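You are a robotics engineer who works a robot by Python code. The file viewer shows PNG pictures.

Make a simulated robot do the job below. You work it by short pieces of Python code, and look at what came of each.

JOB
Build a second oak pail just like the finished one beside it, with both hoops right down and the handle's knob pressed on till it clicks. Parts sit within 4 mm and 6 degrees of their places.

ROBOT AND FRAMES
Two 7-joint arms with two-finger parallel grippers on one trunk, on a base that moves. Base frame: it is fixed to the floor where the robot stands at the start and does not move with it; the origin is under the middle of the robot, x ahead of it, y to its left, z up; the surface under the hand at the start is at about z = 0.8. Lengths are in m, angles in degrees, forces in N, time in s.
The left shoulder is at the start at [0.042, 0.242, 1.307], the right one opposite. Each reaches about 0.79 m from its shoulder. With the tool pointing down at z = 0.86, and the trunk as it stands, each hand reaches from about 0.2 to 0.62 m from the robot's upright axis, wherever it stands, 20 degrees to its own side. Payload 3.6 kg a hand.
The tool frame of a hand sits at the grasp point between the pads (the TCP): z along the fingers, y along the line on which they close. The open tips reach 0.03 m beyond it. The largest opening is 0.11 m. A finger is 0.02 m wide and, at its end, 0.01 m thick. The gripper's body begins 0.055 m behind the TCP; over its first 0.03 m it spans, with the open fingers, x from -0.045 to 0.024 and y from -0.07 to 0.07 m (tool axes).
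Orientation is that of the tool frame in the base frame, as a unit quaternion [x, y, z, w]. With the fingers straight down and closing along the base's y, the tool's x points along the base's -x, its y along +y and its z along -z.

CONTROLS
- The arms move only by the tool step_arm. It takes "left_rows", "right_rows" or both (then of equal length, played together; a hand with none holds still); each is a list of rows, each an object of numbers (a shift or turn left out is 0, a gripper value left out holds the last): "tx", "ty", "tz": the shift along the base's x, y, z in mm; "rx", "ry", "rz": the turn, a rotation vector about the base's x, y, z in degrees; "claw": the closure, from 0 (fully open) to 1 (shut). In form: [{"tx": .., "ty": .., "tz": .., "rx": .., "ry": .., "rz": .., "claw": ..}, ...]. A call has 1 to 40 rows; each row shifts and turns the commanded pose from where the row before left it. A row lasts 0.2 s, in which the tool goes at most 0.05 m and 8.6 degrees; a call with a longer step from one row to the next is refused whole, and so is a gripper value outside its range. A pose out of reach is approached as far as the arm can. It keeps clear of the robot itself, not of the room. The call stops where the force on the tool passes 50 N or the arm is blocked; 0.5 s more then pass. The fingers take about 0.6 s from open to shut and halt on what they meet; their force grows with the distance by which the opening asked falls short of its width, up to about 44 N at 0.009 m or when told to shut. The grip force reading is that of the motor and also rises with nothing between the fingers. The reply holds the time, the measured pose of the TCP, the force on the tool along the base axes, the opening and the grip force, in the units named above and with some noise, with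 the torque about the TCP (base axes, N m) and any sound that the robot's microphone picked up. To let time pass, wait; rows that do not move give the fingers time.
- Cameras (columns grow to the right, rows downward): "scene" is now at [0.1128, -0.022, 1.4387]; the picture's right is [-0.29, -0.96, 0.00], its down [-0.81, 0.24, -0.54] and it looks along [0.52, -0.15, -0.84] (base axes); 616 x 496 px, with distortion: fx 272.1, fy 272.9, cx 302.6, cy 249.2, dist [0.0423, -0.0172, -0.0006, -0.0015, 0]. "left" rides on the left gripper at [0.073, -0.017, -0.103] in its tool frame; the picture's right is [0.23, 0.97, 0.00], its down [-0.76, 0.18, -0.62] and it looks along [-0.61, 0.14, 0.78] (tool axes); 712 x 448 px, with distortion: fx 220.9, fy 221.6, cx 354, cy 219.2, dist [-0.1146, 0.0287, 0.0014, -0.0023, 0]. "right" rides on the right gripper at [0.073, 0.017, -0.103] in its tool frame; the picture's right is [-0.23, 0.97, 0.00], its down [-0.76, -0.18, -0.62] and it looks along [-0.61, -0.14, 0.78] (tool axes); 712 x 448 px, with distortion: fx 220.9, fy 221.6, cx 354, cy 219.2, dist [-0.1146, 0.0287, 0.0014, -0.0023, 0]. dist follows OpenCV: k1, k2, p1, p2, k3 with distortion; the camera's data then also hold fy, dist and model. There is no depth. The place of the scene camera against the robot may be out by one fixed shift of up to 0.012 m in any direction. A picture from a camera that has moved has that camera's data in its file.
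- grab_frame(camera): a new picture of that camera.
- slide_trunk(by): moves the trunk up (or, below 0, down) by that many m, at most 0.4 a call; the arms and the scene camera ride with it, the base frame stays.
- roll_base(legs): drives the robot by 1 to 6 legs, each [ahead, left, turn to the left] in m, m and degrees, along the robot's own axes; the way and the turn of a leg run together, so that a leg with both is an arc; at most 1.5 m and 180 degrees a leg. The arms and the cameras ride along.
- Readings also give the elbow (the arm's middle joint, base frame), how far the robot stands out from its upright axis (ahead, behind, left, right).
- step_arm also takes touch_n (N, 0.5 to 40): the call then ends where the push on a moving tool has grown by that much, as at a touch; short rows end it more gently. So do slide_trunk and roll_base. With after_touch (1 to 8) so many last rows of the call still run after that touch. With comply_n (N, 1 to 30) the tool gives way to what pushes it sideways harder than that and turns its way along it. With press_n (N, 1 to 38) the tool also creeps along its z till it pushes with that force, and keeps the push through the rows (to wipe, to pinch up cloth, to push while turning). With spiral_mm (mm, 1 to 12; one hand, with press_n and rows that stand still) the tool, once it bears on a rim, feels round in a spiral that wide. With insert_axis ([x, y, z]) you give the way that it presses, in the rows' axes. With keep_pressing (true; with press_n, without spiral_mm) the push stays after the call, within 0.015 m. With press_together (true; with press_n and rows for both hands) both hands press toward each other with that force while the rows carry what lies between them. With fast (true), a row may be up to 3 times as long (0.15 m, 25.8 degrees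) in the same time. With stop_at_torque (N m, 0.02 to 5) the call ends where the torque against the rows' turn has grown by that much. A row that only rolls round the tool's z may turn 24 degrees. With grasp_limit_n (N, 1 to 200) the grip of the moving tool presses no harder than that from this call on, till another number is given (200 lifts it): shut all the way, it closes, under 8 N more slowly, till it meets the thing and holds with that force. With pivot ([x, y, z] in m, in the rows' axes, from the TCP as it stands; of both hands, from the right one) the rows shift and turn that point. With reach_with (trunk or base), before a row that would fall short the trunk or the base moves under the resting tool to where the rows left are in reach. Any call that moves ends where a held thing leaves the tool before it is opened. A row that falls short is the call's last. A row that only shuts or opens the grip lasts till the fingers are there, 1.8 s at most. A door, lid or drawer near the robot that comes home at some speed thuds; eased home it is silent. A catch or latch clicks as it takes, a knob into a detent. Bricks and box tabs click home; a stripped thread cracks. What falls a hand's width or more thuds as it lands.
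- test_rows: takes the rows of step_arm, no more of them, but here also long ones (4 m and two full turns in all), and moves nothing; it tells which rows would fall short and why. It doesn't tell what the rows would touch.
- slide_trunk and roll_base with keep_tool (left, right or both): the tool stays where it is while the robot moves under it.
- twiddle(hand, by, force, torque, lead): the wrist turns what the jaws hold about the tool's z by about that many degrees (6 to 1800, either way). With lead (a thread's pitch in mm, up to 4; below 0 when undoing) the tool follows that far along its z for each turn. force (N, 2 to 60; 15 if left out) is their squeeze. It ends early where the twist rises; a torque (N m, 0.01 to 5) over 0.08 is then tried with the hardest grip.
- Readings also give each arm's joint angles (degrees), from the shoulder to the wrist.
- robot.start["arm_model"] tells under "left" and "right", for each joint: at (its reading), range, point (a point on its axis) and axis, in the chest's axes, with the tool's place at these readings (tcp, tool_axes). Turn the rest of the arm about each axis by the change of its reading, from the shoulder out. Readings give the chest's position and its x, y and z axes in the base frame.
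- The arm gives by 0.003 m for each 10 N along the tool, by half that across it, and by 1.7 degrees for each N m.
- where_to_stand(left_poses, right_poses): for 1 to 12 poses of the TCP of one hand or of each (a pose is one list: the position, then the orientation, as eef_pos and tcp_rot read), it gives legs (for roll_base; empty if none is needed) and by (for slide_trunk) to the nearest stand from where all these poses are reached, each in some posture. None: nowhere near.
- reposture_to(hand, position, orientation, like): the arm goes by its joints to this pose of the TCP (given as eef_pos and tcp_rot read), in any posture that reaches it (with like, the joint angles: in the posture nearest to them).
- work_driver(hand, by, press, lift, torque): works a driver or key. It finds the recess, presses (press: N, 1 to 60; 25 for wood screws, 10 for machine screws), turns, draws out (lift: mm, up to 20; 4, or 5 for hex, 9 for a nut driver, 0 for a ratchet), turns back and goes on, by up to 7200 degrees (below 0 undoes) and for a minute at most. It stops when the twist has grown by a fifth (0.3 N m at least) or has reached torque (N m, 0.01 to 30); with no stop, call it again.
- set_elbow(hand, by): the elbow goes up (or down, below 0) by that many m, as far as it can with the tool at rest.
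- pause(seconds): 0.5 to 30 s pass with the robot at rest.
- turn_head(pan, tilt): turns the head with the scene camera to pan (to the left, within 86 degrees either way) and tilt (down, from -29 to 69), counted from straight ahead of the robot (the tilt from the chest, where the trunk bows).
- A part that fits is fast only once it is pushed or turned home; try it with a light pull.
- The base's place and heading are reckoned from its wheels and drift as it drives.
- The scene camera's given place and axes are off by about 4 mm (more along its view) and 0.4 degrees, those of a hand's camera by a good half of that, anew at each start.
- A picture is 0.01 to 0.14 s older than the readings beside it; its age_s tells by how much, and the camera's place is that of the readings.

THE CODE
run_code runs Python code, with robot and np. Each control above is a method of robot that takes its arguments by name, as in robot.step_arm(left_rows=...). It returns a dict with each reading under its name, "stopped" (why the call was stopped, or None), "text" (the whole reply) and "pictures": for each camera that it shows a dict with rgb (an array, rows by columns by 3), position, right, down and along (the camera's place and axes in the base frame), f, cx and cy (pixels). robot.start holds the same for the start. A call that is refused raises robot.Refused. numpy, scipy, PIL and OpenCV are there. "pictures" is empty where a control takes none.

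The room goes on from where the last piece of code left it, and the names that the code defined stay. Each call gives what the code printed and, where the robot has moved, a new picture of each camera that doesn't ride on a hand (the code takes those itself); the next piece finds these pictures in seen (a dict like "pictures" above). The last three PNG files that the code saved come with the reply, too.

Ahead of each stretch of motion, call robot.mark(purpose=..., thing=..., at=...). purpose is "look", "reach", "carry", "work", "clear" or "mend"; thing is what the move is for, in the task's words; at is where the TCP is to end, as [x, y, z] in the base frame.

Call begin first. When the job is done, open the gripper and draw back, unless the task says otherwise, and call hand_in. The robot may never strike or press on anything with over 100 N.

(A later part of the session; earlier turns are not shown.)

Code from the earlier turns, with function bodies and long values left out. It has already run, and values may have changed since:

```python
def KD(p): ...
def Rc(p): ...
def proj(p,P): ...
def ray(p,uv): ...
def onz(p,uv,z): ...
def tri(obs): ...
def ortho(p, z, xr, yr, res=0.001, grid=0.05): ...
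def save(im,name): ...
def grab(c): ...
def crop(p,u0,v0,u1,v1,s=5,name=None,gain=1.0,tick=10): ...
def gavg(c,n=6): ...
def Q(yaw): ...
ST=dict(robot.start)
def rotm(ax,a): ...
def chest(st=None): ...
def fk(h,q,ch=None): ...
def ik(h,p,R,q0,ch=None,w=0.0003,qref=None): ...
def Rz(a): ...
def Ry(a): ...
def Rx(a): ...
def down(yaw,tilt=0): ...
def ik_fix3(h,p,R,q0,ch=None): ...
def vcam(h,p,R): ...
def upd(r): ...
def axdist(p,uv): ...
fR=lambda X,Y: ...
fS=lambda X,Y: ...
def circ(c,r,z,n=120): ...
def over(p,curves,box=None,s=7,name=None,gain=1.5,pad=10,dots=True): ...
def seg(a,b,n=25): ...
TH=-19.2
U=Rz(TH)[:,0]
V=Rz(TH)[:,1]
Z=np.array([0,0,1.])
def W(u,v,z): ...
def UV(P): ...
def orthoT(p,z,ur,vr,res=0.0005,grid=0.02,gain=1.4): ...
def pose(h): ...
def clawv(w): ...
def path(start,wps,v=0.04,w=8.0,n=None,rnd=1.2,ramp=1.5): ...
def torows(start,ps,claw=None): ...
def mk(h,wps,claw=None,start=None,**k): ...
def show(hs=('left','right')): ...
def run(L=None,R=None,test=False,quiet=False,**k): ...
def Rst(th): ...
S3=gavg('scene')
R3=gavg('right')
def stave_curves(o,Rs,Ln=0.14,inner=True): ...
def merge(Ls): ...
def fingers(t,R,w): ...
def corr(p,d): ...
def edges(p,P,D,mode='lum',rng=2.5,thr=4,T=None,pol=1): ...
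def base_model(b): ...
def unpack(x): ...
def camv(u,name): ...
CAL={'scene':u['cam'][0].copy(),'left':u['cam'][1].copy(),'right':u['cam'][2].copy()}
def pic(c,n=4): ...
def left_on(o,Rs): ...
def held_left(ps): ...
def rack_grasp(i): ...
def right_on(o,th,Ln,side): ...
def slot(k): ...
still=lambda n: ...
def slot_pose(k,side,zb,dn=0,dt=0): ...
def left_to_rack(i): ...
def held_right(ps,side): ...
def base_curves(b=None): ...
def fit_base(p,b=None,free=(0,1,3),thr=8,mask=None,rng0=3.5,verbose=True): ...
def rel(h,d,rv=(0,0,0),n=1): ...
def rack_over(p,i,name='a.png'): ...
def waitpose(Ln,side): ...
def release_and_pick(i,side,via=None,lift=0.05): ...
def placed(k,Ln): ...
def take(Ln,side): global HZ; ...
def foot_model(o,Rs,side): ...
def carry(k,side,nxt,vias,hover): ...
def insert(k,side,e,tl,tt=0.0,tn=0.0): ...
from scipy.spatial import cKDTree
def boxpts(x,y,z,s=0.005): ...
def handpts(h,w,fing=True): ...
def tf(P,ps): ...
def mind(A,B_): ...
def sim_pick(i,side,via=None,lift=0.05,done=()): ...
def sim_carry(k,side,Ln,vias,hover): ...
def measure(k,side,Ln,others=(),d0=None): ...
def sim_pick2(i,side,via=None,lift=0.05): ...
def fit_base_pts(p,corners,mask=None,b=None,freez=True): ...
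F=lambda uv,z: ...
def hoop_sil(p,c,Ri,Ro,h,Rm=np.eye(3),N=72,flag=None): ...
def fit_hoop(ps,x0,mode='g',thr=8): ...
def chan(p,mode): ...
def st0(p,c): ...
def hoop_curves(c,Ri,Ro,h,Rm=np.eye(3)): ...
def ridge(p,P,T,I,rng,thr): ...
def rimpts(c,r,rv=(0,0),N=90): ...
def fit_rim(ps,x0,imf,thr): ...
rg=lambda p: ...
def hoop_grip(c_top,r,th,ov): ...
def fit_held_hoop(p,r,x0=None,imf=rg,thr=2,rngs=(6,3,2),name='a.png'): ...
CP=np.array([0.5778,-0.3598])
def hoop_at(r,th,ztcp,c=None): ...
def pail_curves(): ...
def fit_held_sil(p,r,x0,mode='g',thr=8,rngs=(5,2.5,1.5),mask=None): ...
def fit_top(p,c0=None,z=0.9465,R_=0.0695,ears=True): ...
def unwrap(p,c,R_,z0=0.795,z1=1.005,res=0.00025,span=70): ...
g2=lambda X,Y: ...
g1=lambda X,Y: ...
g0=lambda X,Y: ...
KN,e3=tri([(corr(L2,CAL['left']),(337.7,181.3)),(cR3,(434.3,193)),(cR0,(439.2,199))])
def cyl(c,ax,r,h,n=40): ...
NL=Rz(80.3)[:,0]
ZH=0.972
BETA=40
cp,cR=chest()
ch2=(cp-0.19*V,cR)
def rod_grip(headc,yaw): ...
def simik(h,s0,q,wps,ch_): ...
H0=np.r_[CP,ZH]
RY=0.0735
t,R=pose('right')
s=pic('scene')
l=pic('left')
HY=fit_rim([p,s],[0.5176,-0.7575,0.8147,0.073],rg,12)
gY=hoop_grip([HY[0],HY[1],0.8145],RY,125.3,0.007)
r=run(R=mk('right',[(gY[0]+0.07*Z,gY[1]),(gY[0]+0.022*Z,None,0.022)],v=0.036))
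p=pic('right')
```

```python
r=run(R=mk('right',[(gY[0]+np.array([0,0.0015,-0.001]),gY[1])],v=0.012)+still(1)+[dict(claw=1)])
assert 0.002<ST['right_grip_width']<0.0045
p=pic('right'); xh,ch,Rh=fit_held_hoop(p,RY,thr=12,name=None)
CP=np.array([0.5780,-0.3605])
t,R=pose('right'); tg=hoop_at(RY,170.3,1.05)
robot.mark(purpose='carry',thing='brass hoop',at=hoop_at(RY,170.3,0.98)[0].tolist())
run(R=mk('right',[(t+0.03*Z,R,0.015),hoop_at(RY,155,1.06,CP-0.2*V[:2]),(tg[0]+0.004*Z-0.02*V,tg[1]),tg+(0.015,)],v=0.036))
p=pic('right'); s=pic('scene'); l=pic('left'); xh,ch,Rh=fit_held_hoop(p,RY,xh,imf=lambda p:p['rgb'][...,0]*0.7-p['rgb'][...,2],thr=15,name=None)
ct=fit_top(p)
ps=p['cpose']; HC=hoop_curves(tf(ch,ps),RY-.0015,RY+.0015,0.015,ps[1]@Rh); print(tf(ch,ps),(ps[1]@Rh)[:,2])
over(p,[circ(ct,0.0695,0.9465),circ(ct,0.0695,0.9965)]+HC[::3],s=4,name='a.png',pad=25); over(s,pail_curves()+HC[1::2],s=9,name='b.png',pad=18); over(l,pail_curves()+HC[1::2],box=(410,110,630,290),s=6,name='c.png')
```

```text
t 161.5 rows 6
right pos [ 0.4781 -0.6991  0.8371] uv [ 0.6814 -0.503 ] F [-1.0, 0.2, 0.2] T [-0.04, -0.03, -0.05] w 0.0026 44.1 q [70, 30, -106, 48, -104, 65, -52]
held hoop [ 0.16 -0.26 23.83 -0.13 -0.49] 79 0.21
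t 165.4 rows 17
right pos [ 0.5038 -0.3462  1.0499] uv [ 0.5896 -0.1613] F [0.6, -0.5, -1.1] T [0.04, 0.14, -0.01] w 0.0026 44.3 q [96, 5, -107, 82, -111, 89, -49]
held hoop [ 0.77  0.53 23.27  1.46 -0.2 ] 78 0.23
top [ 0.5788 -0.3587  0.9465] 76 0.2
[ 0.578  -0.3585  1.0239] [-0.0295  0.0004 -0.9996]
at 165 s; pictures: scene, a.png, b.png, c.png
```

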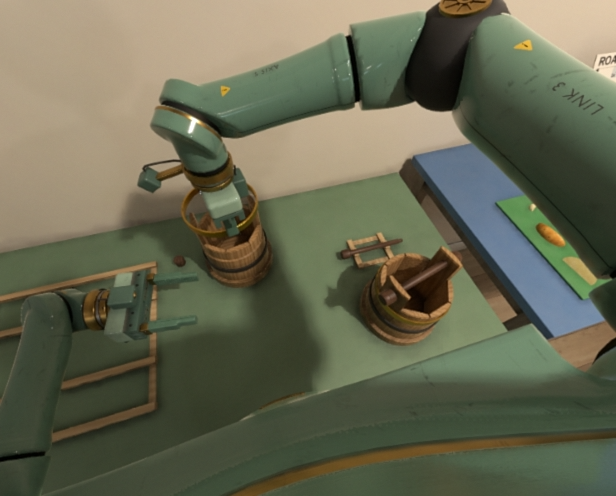

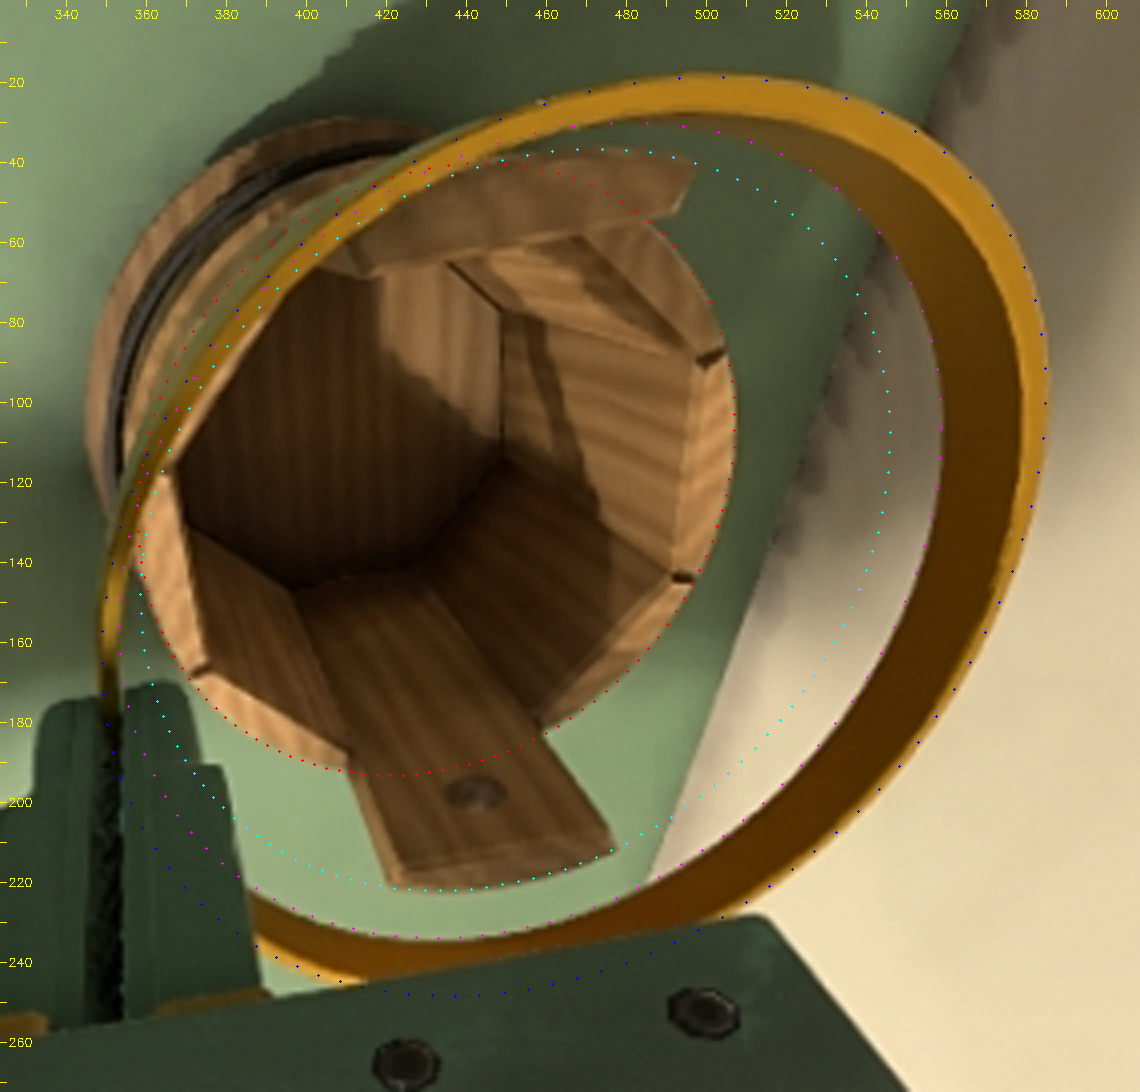

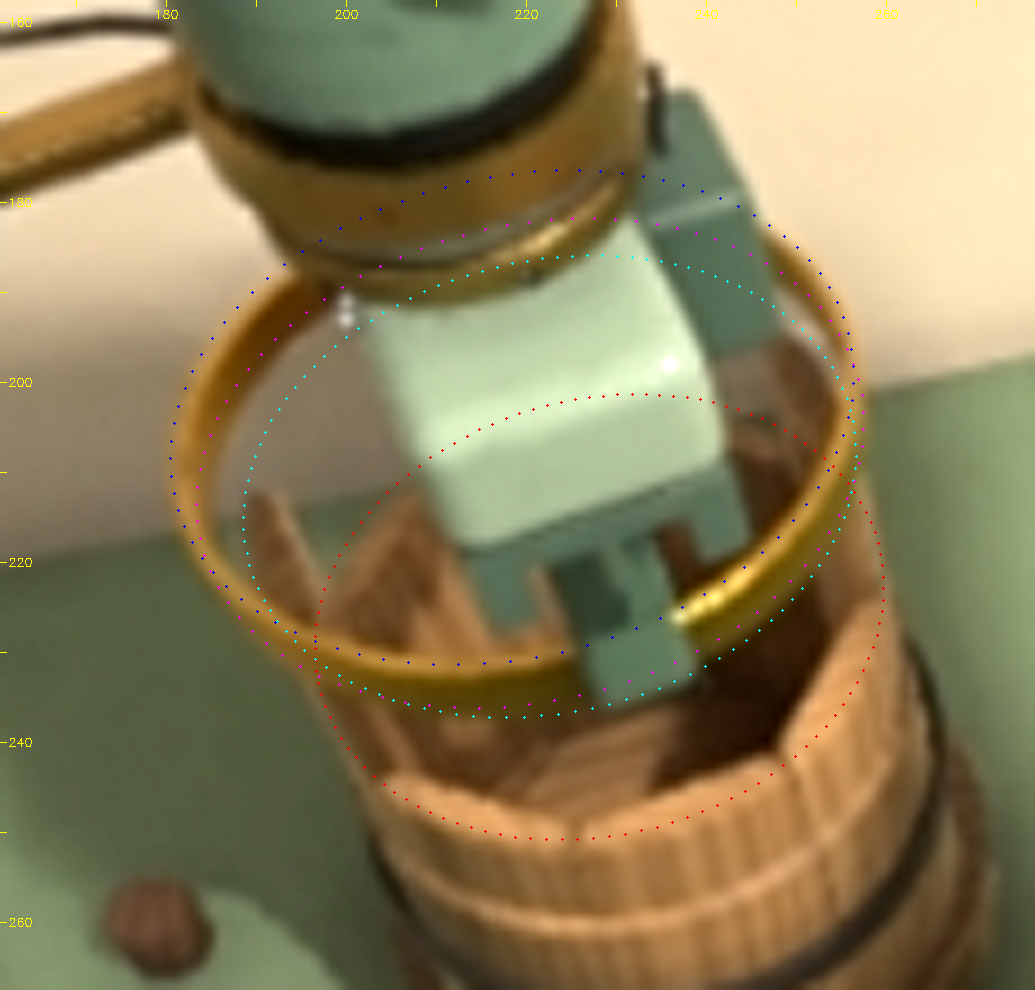

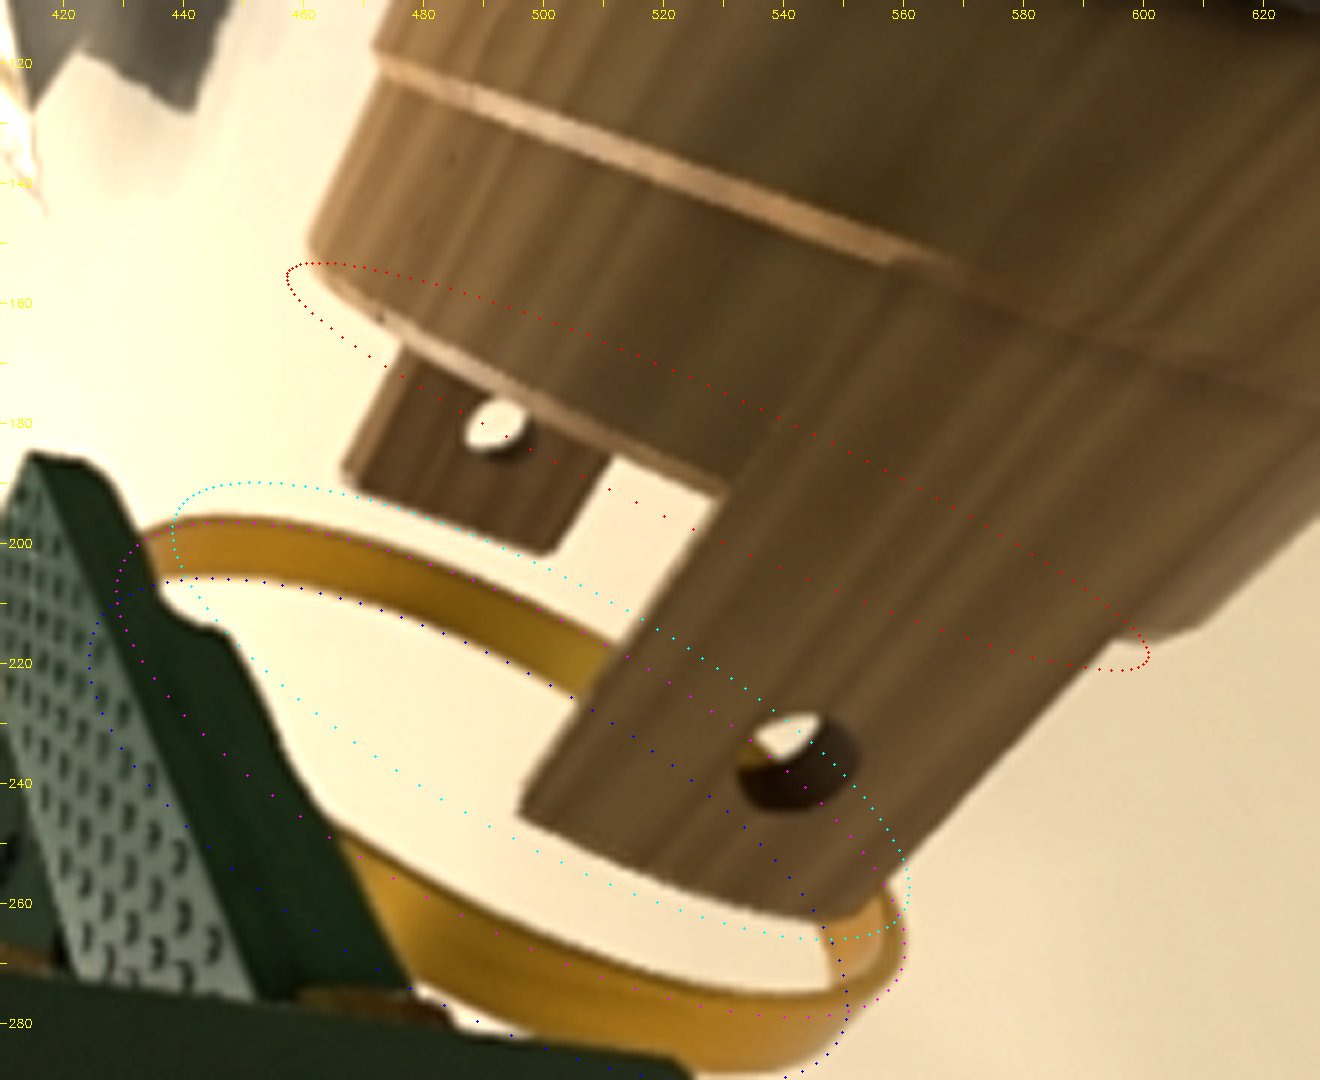

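```python
yb=lambda p:p['rgb'][...,0]*0.7-p['rgb'][...,2]
r=run(R=rel('right',(0.0003,-0.0002,-0.005),(0,-1.4,0),1)+rel('right',(0,0,-0.018),n=4)+rel('right',(0,0,-0.036),n=5),touch_n=3.5)
p=pic('right'); s=pic('scene'); l=pic('left')
xh,ch,Rh=fit_held_hoop(p,RY,xh,imf=yb,thr=15,name=None,rngs=(4,2)); ct=fit_top(p)
ps=p['cpose']; HC=hoop_curves(tf(ch,ps),RY-.0015,RY+.0015,0.015,ps[1]@Rh); print(tf(ch,ps),(ps[1]@Rh)[:,2])
over(p,[circ(ct,0.0695,0.9465)]+HC[::3],box=(320,0,650,260),s=4,name='a.png'); crop(l,410,110,680,290,5,'c.png',1.5)
```

```text
t 168.2 rows 10
right pos [ 0.5046 -0.3473  0.9898] uv [ 0.5907 -0.162 ] F [-0.2, 0.1, -1.8] T [0.01, 0.18, 0.03] w 0.0026 43.7 q [90, 4, -110, 80, -115, 82, -45]
held hoop [ 1.03  0.56 23.21  1.54 -0.43] 75 0.32
top [ 0.5789 -0.3575  0.9465] 27 0.18
[ 0.5782 -0.3574  0.9684] [-0.0029 -0.0017 -1.    ]
at 168 s; pictures: scene, a.png, c.png
```

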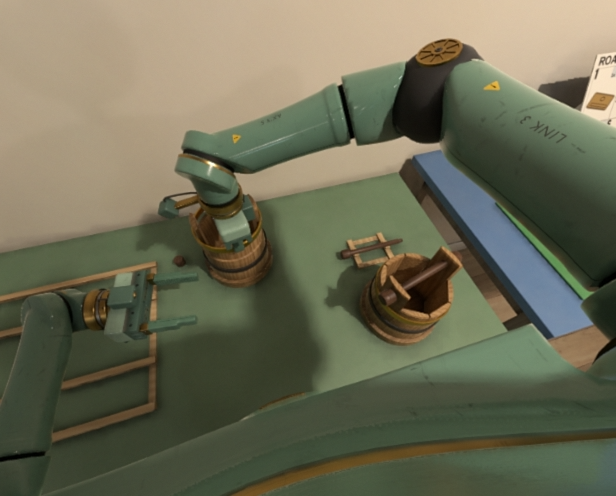

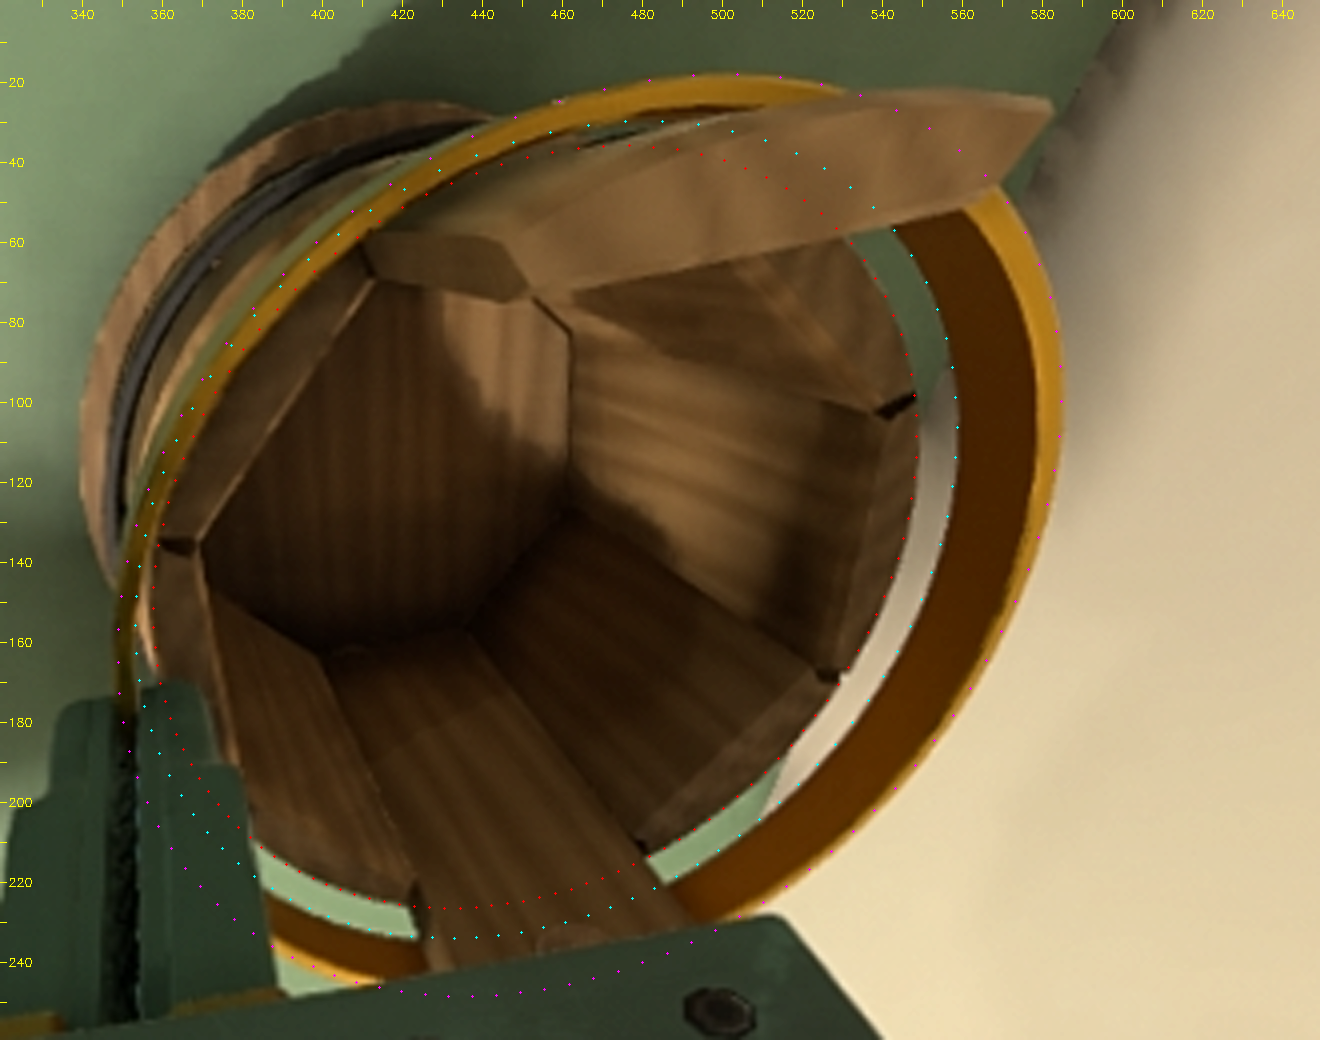

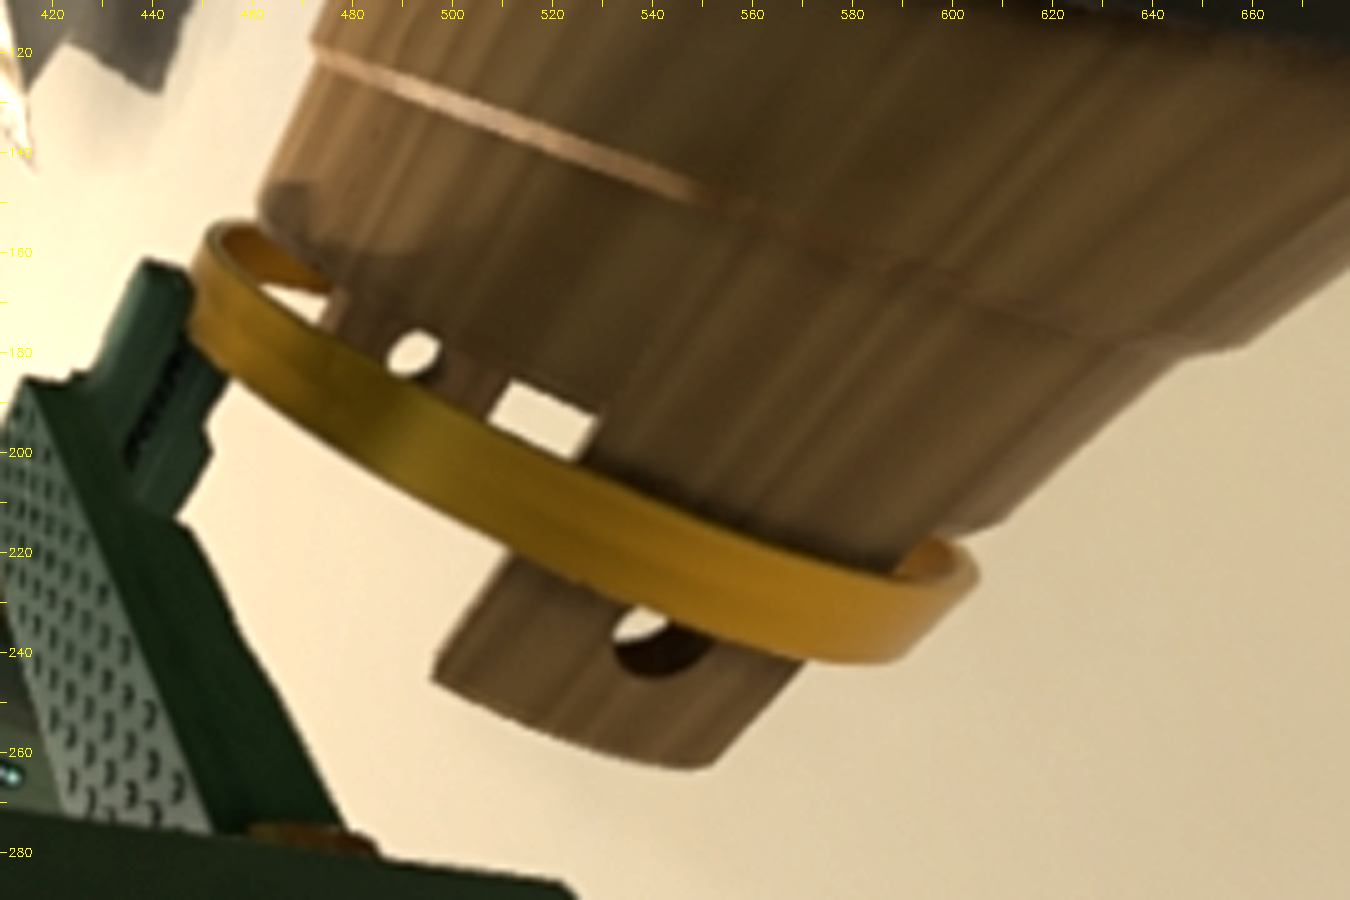

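```python
r=run(R=rel('right',(0.0006,0,-0.0125),n=3),touch_n=3.5)
assert pose('right')[0][2]<0.982
robot.mark(purpose='clear',thing='brass hoop',at=(pose('right')[0]).tolist())
r=run(R=[dict(claw=clawv(0.045))])
p=pic('right'); s=pic('scene'); l=pic('left')
crop(p,320,0,650,260,4,'a.png',1.5); crop(l,290,0,712,290,3,'b.png',1.5)
save(np.hstack([unwrap(l,CP+[0.001,0.002],0.075,span=55),unwrap(l,[0.2335,-0.599],0.075),unwrap(s,CP,0.075),unwrap(s,[0.2335,-0.599],0.075)]),'c.png')
```

```text
t 169.1 rows 3
right pos [ 0.5051 -0.348   0.9778] uv [ 0.5915 -0.1625] F [0.4, 0.2, -2.0] T [0.03, 0.17, 0.01] w 0.0026 44.5 q [89, 4, -110, 79, -116, 81, -45]
t 169.9 rows 1
right pos [ 0.5051 -0.3475  0.9777] uv [ 0.5913 -0.1621] F [0.0, -0.3, -0.1] T [0.02, -0.06, -0.01] w 0.0448 0.0 q [89, 4, -110, 79, -115, 81, -46]
at 170 s; pictures: scene, a.png, b.png, c.png
```

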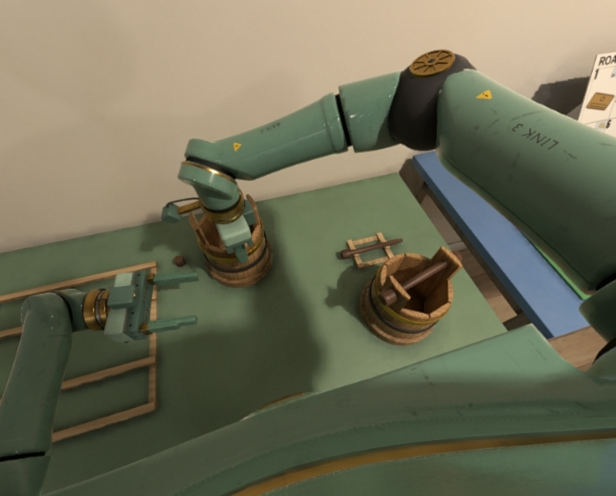

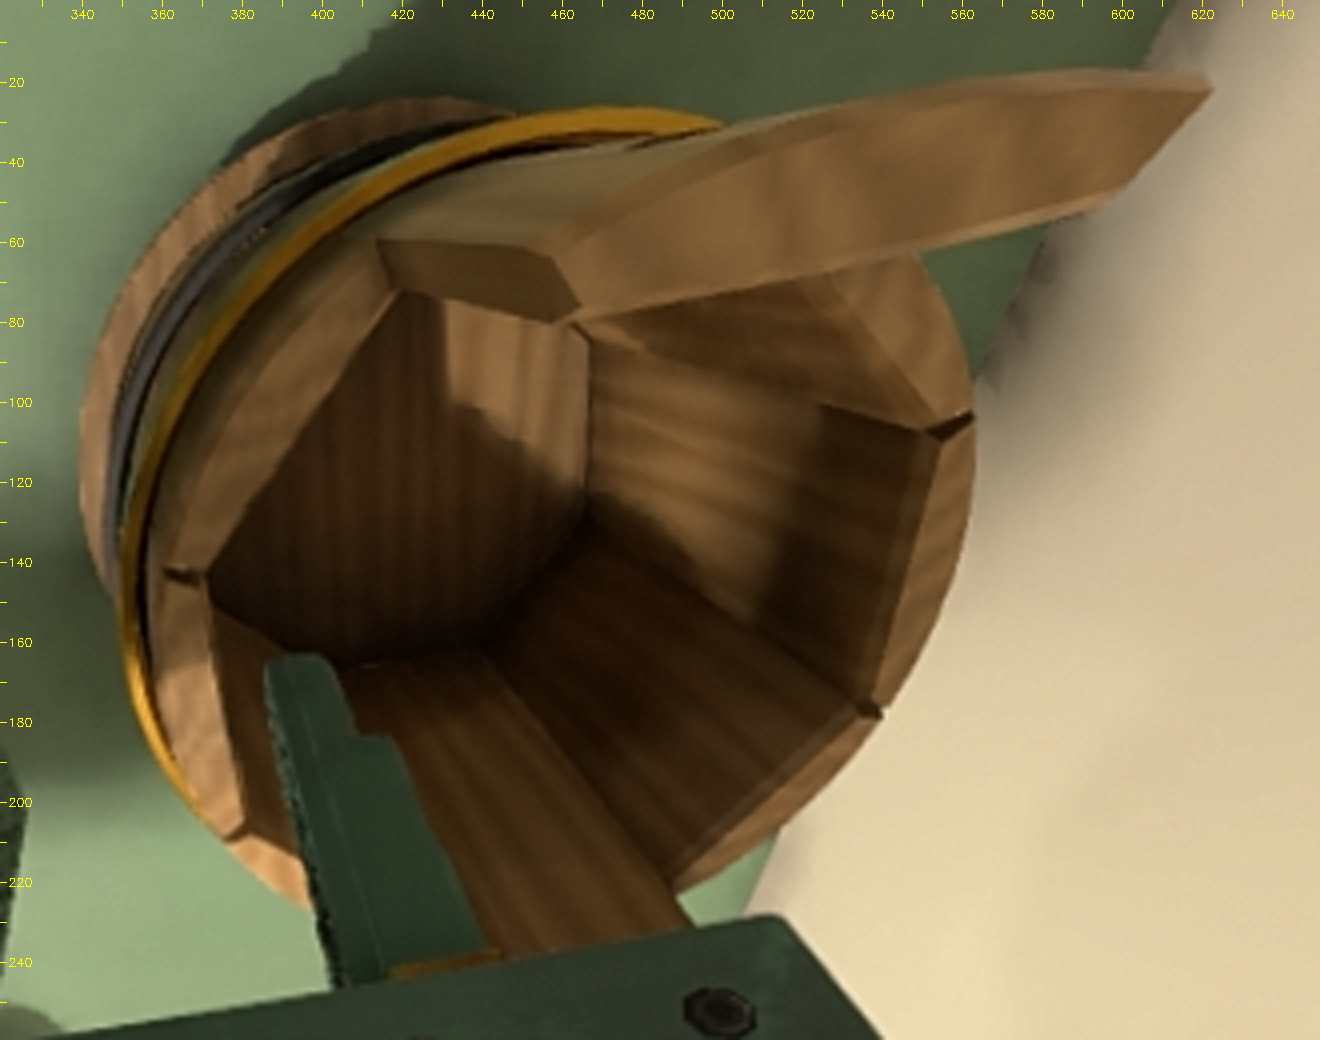

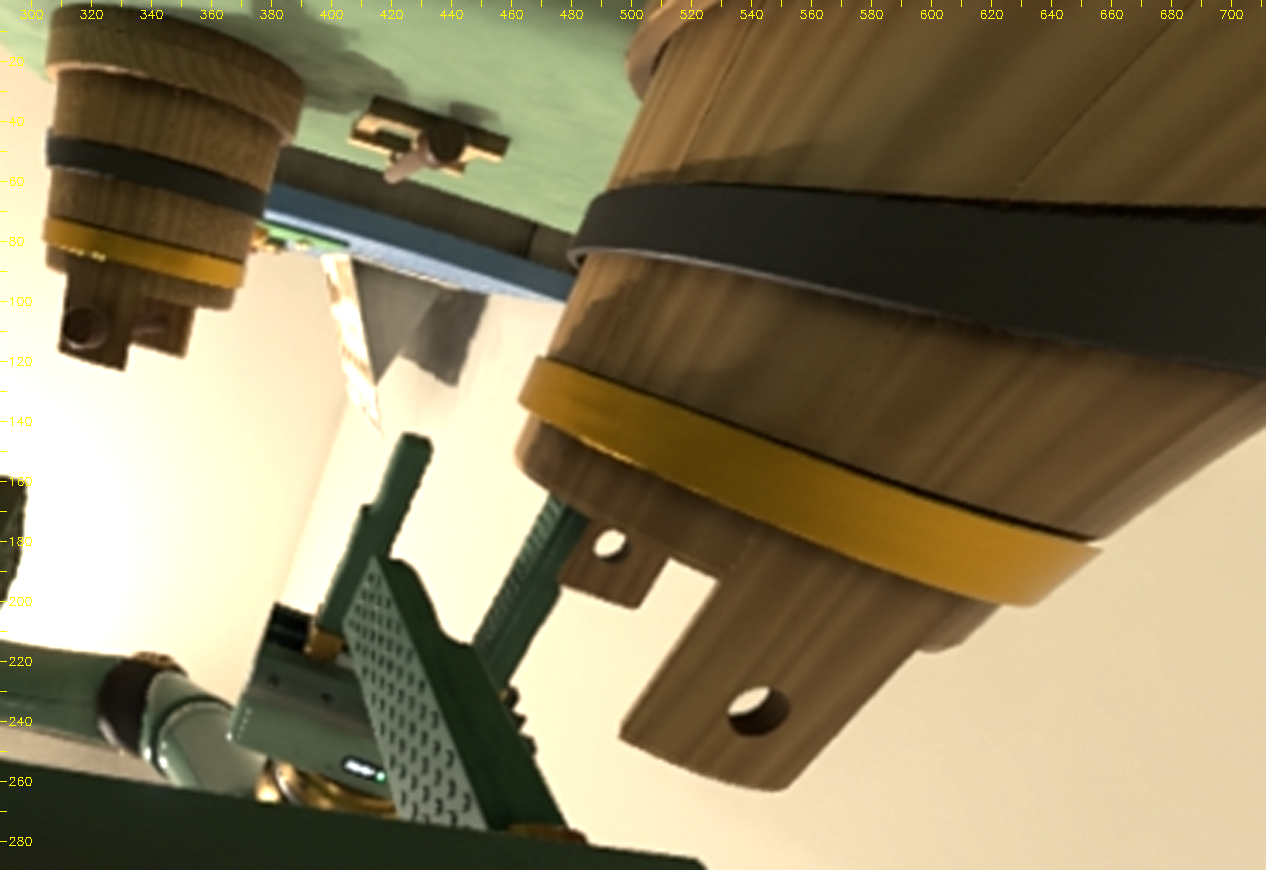

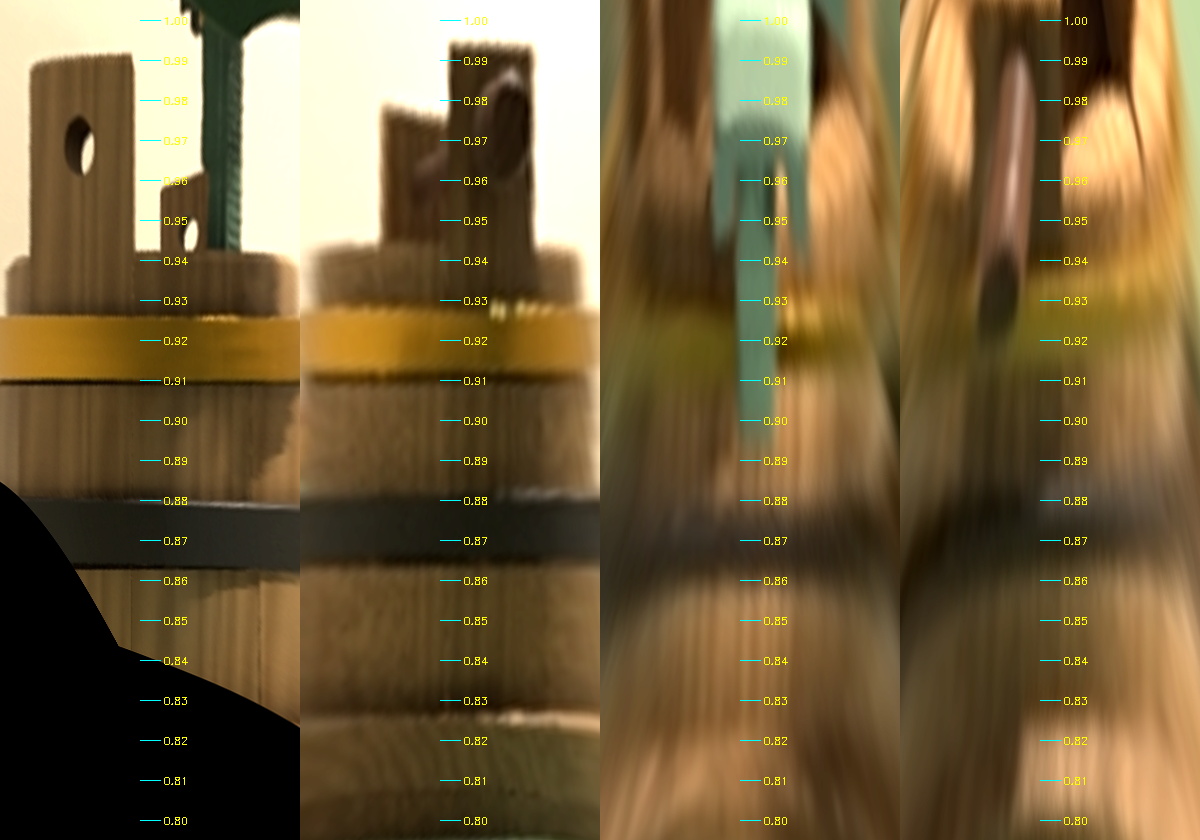

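```python
BETA=36; CF=np.array([0.2335,-0.599])
def rod_grip(headc,yaw):
    R=down(yaw,BETA); d=Rz(yaw)[:,0]; return headc-0.004*d-0.021*R[:,2],R
def rod_of(ps):
    t,R=ps; d=R@np.array([-np.cos(np.radians(BETA)),0,np.sin(np.radians(BETA))]); return t+0.021*R[:,2]+0.004*d,d
def rod_curves(hc,d): return [np.vstack(cyl(hc-0.01*d,d,0.0125,0.02)),np.vstack(cyl(hc+0.01*d,d,0.0065,0.144,20)+cyl(hc+0.058*d,d,0.0065,0.048,20)),np.vstack(cyl(hc+0.154*d,d,0.0045,0.014,16))]
def pail_pts(c,yaw,handle=False):
    P=[circ(c,0.085 if z<0.835 else 0.078,z,60) for z in np.arange(0.80,0.951,0.01)]
    for sgn in (1,-1): P.append(np.r_[c,0]+boxpts(sorted((sgn*0.058,sgn*0.07)),(-.027,.027),(0.95,0.998),.008)@Rz(yaw).T)
    if handle: P.append(np.r_[c,0]+boxpts((-.093,.093),(-.013,.013),(0.96,0.986),.008)@Rz(yaw).T)
    return np.vstack(P)
PN,PF=pail_pts(CP,80.3),pail_pts(CF,84.5,True)
WR=np.vstack([circ((0,0),0.062,z,24) for z in np.arange(-0.26,-0.13,0.015)])
def clear_report(h,ps_list,w,rod=False):
    HP=np.vstack([handpts(h,w),WR]); out=[]
    for ps in ps_list:
        X=tf(HP,ps)
        if rod: X=np.vstack([X]+rod_curves(*rod_of(ps)))
        Y=UV(X); out.append((mind(X,PN),mind(X,PF),X[:,2].min()-0.8,Y[:,0].min(),Y[:,0].max()))
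    print(np.round(np.array(out).T*1000).astype(int))
HC0=W(0.5915,-0.4225,0.819); gR=rod_grip(HC0,TH-90)
t,R=pose('right')
wpA=[(t+0.025*Z-0.01*U,R,0.02),(W(0.565,-0.27,1.01),down(-103,8)),(W(0.58,-0.41,0.95),down(-108,28)),(gR[0]+0.03*Z,gR[1],0.025)]
clear_report('right',path((t,R),wpA),0.045)
H0=np.r_[CP,ZH]; ins0=rod_grip(H0-0.252*NL,80.3)
def wristpose(w,yaw): R=down(yaw,BETA); return w+0.19*R[:,2],R
w0=gR[0]-0.19*gR[1][:,2]; w1=ins0[0]-0.19*ins0[1][:,2]; print(UV(w0),UV(w1))
wpB=[(gR[0]+0.035*Z,gR[1],0.018),wristpose(W(0.63,-0.35,1.17),-135),wristpose(W(0.68,-0.41,1.215),-170),wristpose(W(0.715,-0.47,1.215),-215),wristpose(W(0.73,-0.53,1.165),-255),ins0]
clear_report('right',path(gR,wpB),0.025,True)
ps=[(w[0],w[1]) for w in wpA]+[gR]+[(w[0],w[1]) for w in wpB]+[rod_grip(H0-0.081*NL,80.3)]
run(R=torows((t,R),ps),test=True)
over(s,rod_curves(HC0,-V),s=12,name='a.png')
```

```text
[[ 22  25  25  33  57  62  48  43  42  36  24  20  19]
 [219 216 195 167 141 118  95  75  65  58  49  51  52]
 [153 168 174 177 175 161 146 131 113  90  66  44  36]
 [514 508 502 496 493 496 500 505 509 513 517 520 522]
 [664 658 651 644 640 642 645 648 651 654 657 660 662]]
[ 0.5915 -0.2945  0.9897] [ 0.7271 -0.5252  1.1427]
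[[ 10  18  23  39  53  77 103 122 142 162 179 182 180 179 181 185 190 192 185 164 131  98  64  28  16  14]
 [ 52  52  51  61  65  59  50  36  32  31  37  44  52  52  44  40  47  62  86 115 136 152 166 167 167 168]
 [ 12  28  52  88 125 162 188 200 210 220 228 231 231 231 231 231 229 221 211 201 192 182 175 168 161 159]
 [522 521 521 518 517 511 490 469 450 434 422 414 411 411 415 421 431 450 473 499 527 558 592 625 635 639]
 [662 662 663 672 686 699 714 730 745 757 768 779 789 797 802 805 807 812 815 816 815 812 808 803 798 795]]
12 every row is in reach
at 170 s; pictures: scene, a.png
```

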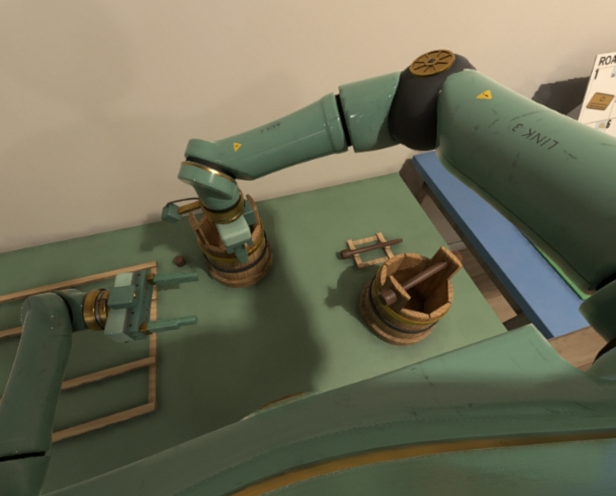

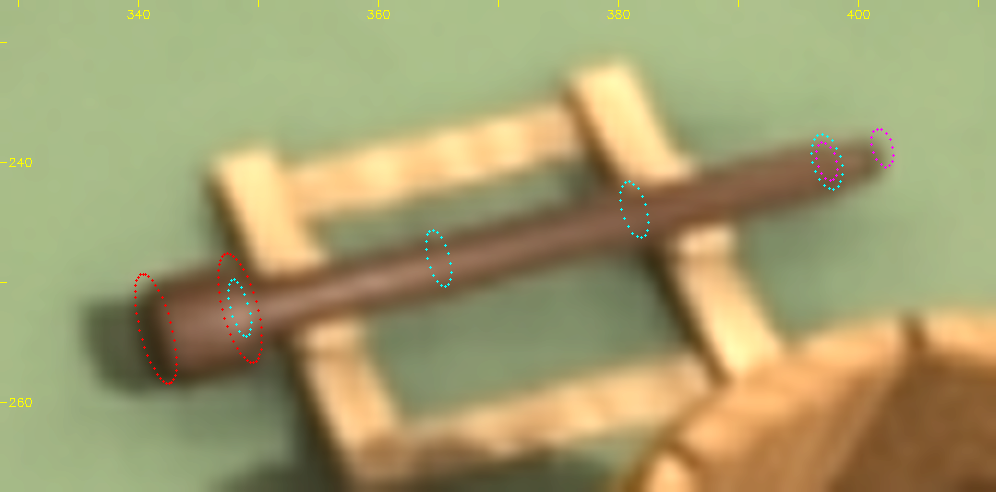

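```python
HP=handpts('right',.025)
for nm,X in (('hand',HP),('wrist',WR)):
    d_=cKDTree(PN).query(tf(X,gR))[0]; print(nm,d_.min(),X[d_.argmin()])
print('wrist centre',mind(w0[None],PN))
ps=pose('right'); wc=ps[0]-0.19*ps[1][:,2]; vd=wc-s['position']
over(s,cyl(wc,vd,0.05,0)[:1]+cyl(wc,vd,0.07,0)[:1]+[tf(boxpts((.05,.105),(-.008,.042),(-.135,-.085),.025),ps)],s=7,name='a.png',pad=30,gain=1.1)
wc3=R3['pose'][0]-0.19*R3['pose'][1][:,2]; c3=corr(S3,CAL['scene']); vd=wc3-c3['position']
over(c3,cyl(wc3,vd,0.05,0)[:1]+cyl(wc3,vd,0.07,0)[:1],s=5,name='b.png',pad=30,gain=1.1)
```

```text
hand 0.010389870541764237 [ 0.05  0.05 -0.23]
wrist 0.01736004956918258 [ 0.0423  0.0453 -0.245 ]
wrist centre 0.0912867816043181
at 170 s; pictures: a.png, b.png
```

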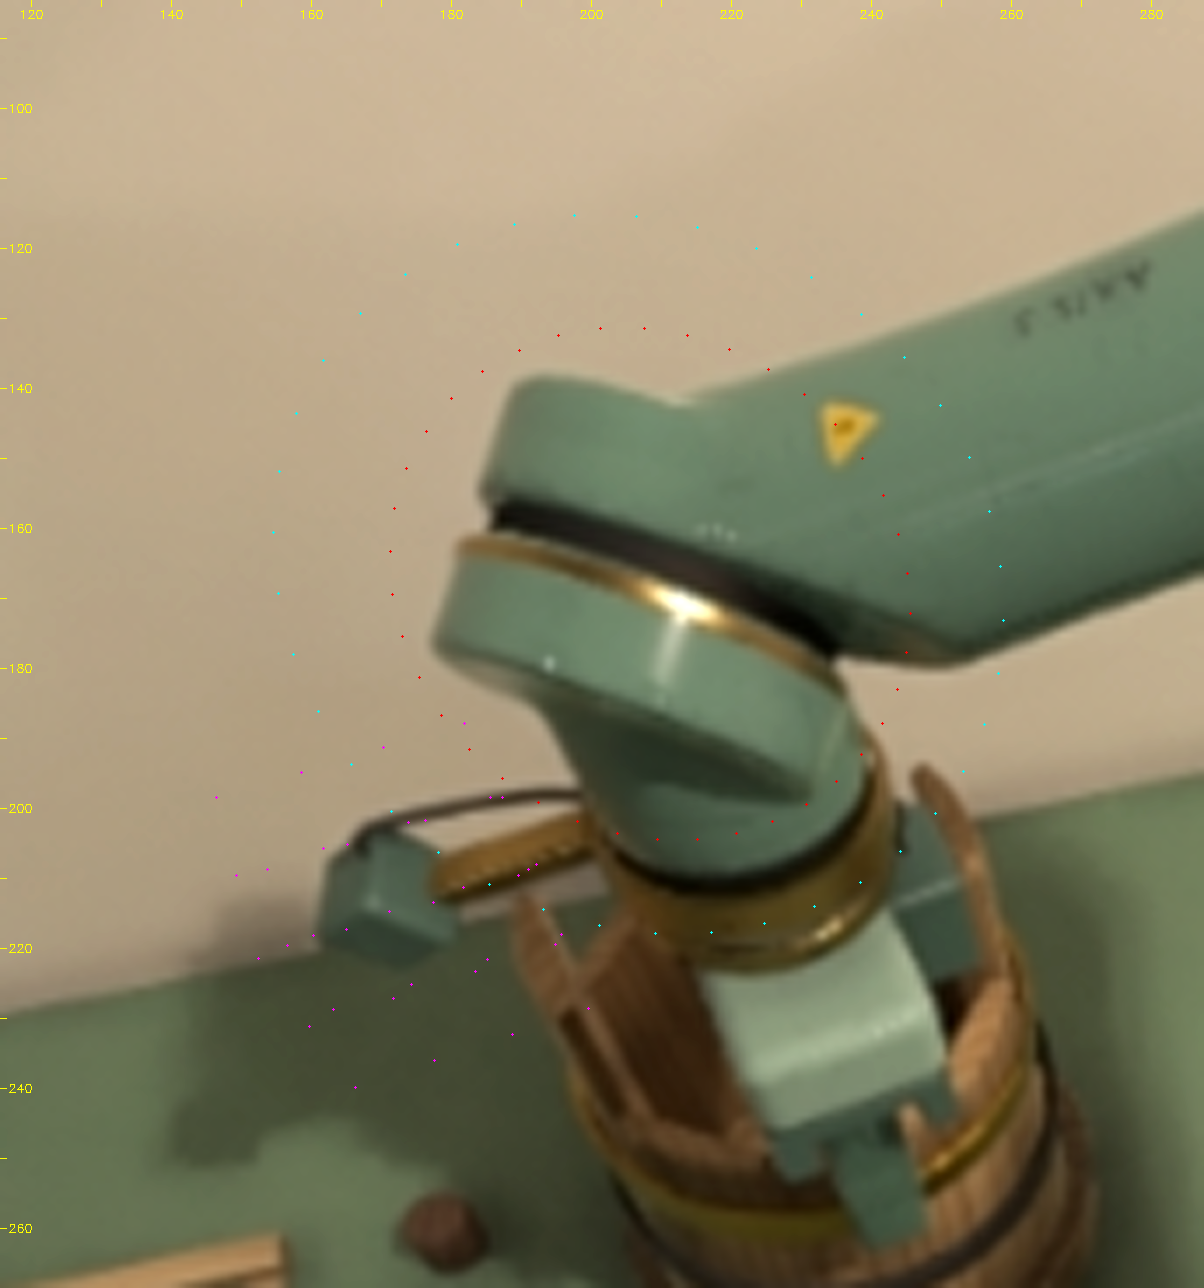

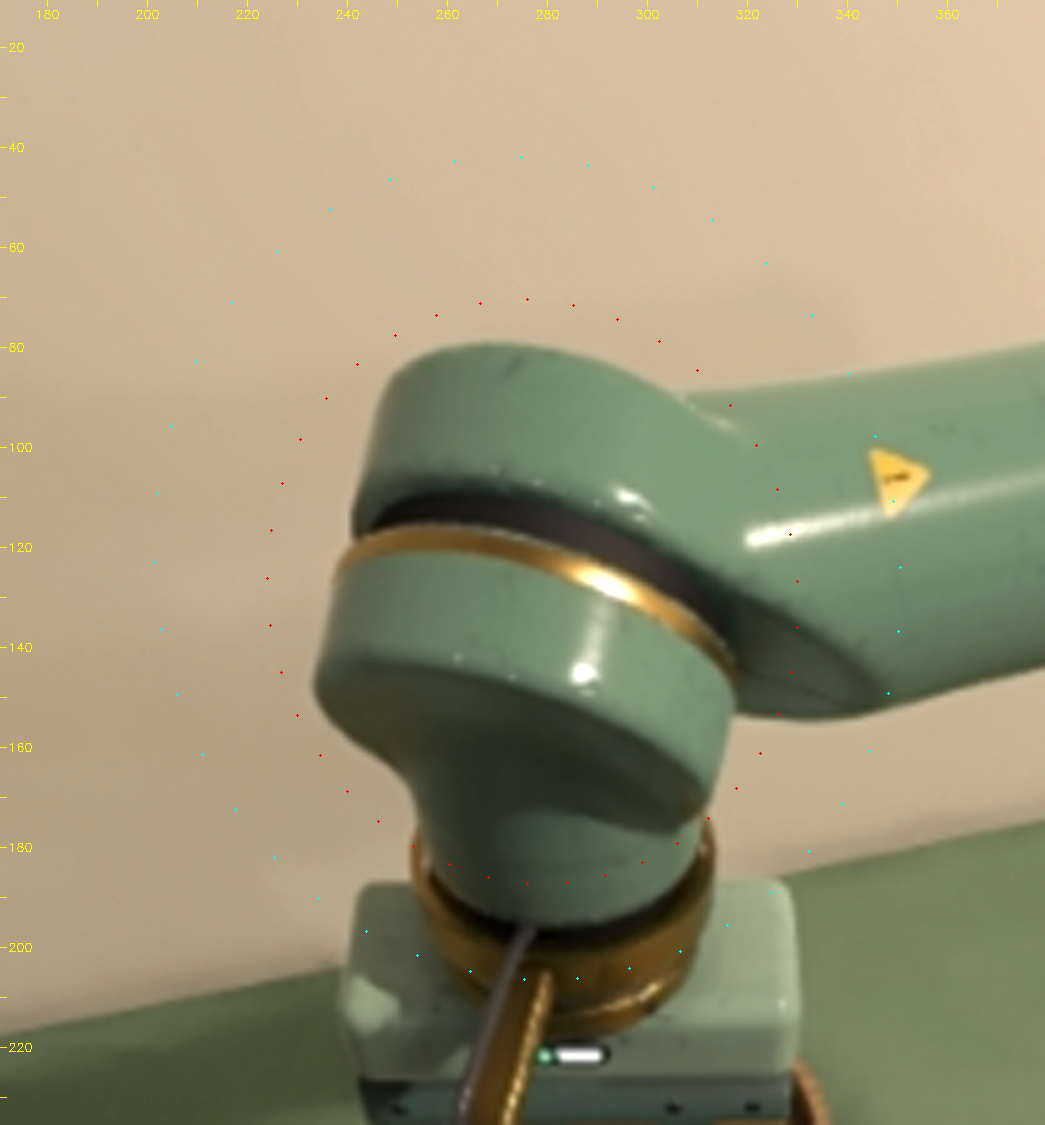

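```python
robot.mark(purpose='reach',thing='handle',at=gR[0].tolist())
r=run(R=mk('right',wpA,v=0.036))
p=pic('right'); s=pic('scene'); l=pic('left'); print(p['cpose'][0],gR[0])
over(p,rod_curves(HC0,-V),box=(280,110,440,270),s=7,name='a.png',gain=1.6)
over(l,rod_curves(HC0,-V),s=12,name='b.png',gain=1.6,pad=30)
```

```text
t 173.2 rows 14
right pos [ 0.4235 -0.5767  0.8645] uv [ 0.5896 -0.4053] F [0.4, 0.2, -0.3] T [0.0, 0.0, 0.0] w 0.0448 0.0 q [82, 12, -133, 74, -131, 93, -43]
[ 0.4245 -0.5779  0.8653] [ 0.425  -0.5781  0.836 ]
at 173 s; pictures: scene, a.png, b.png
```

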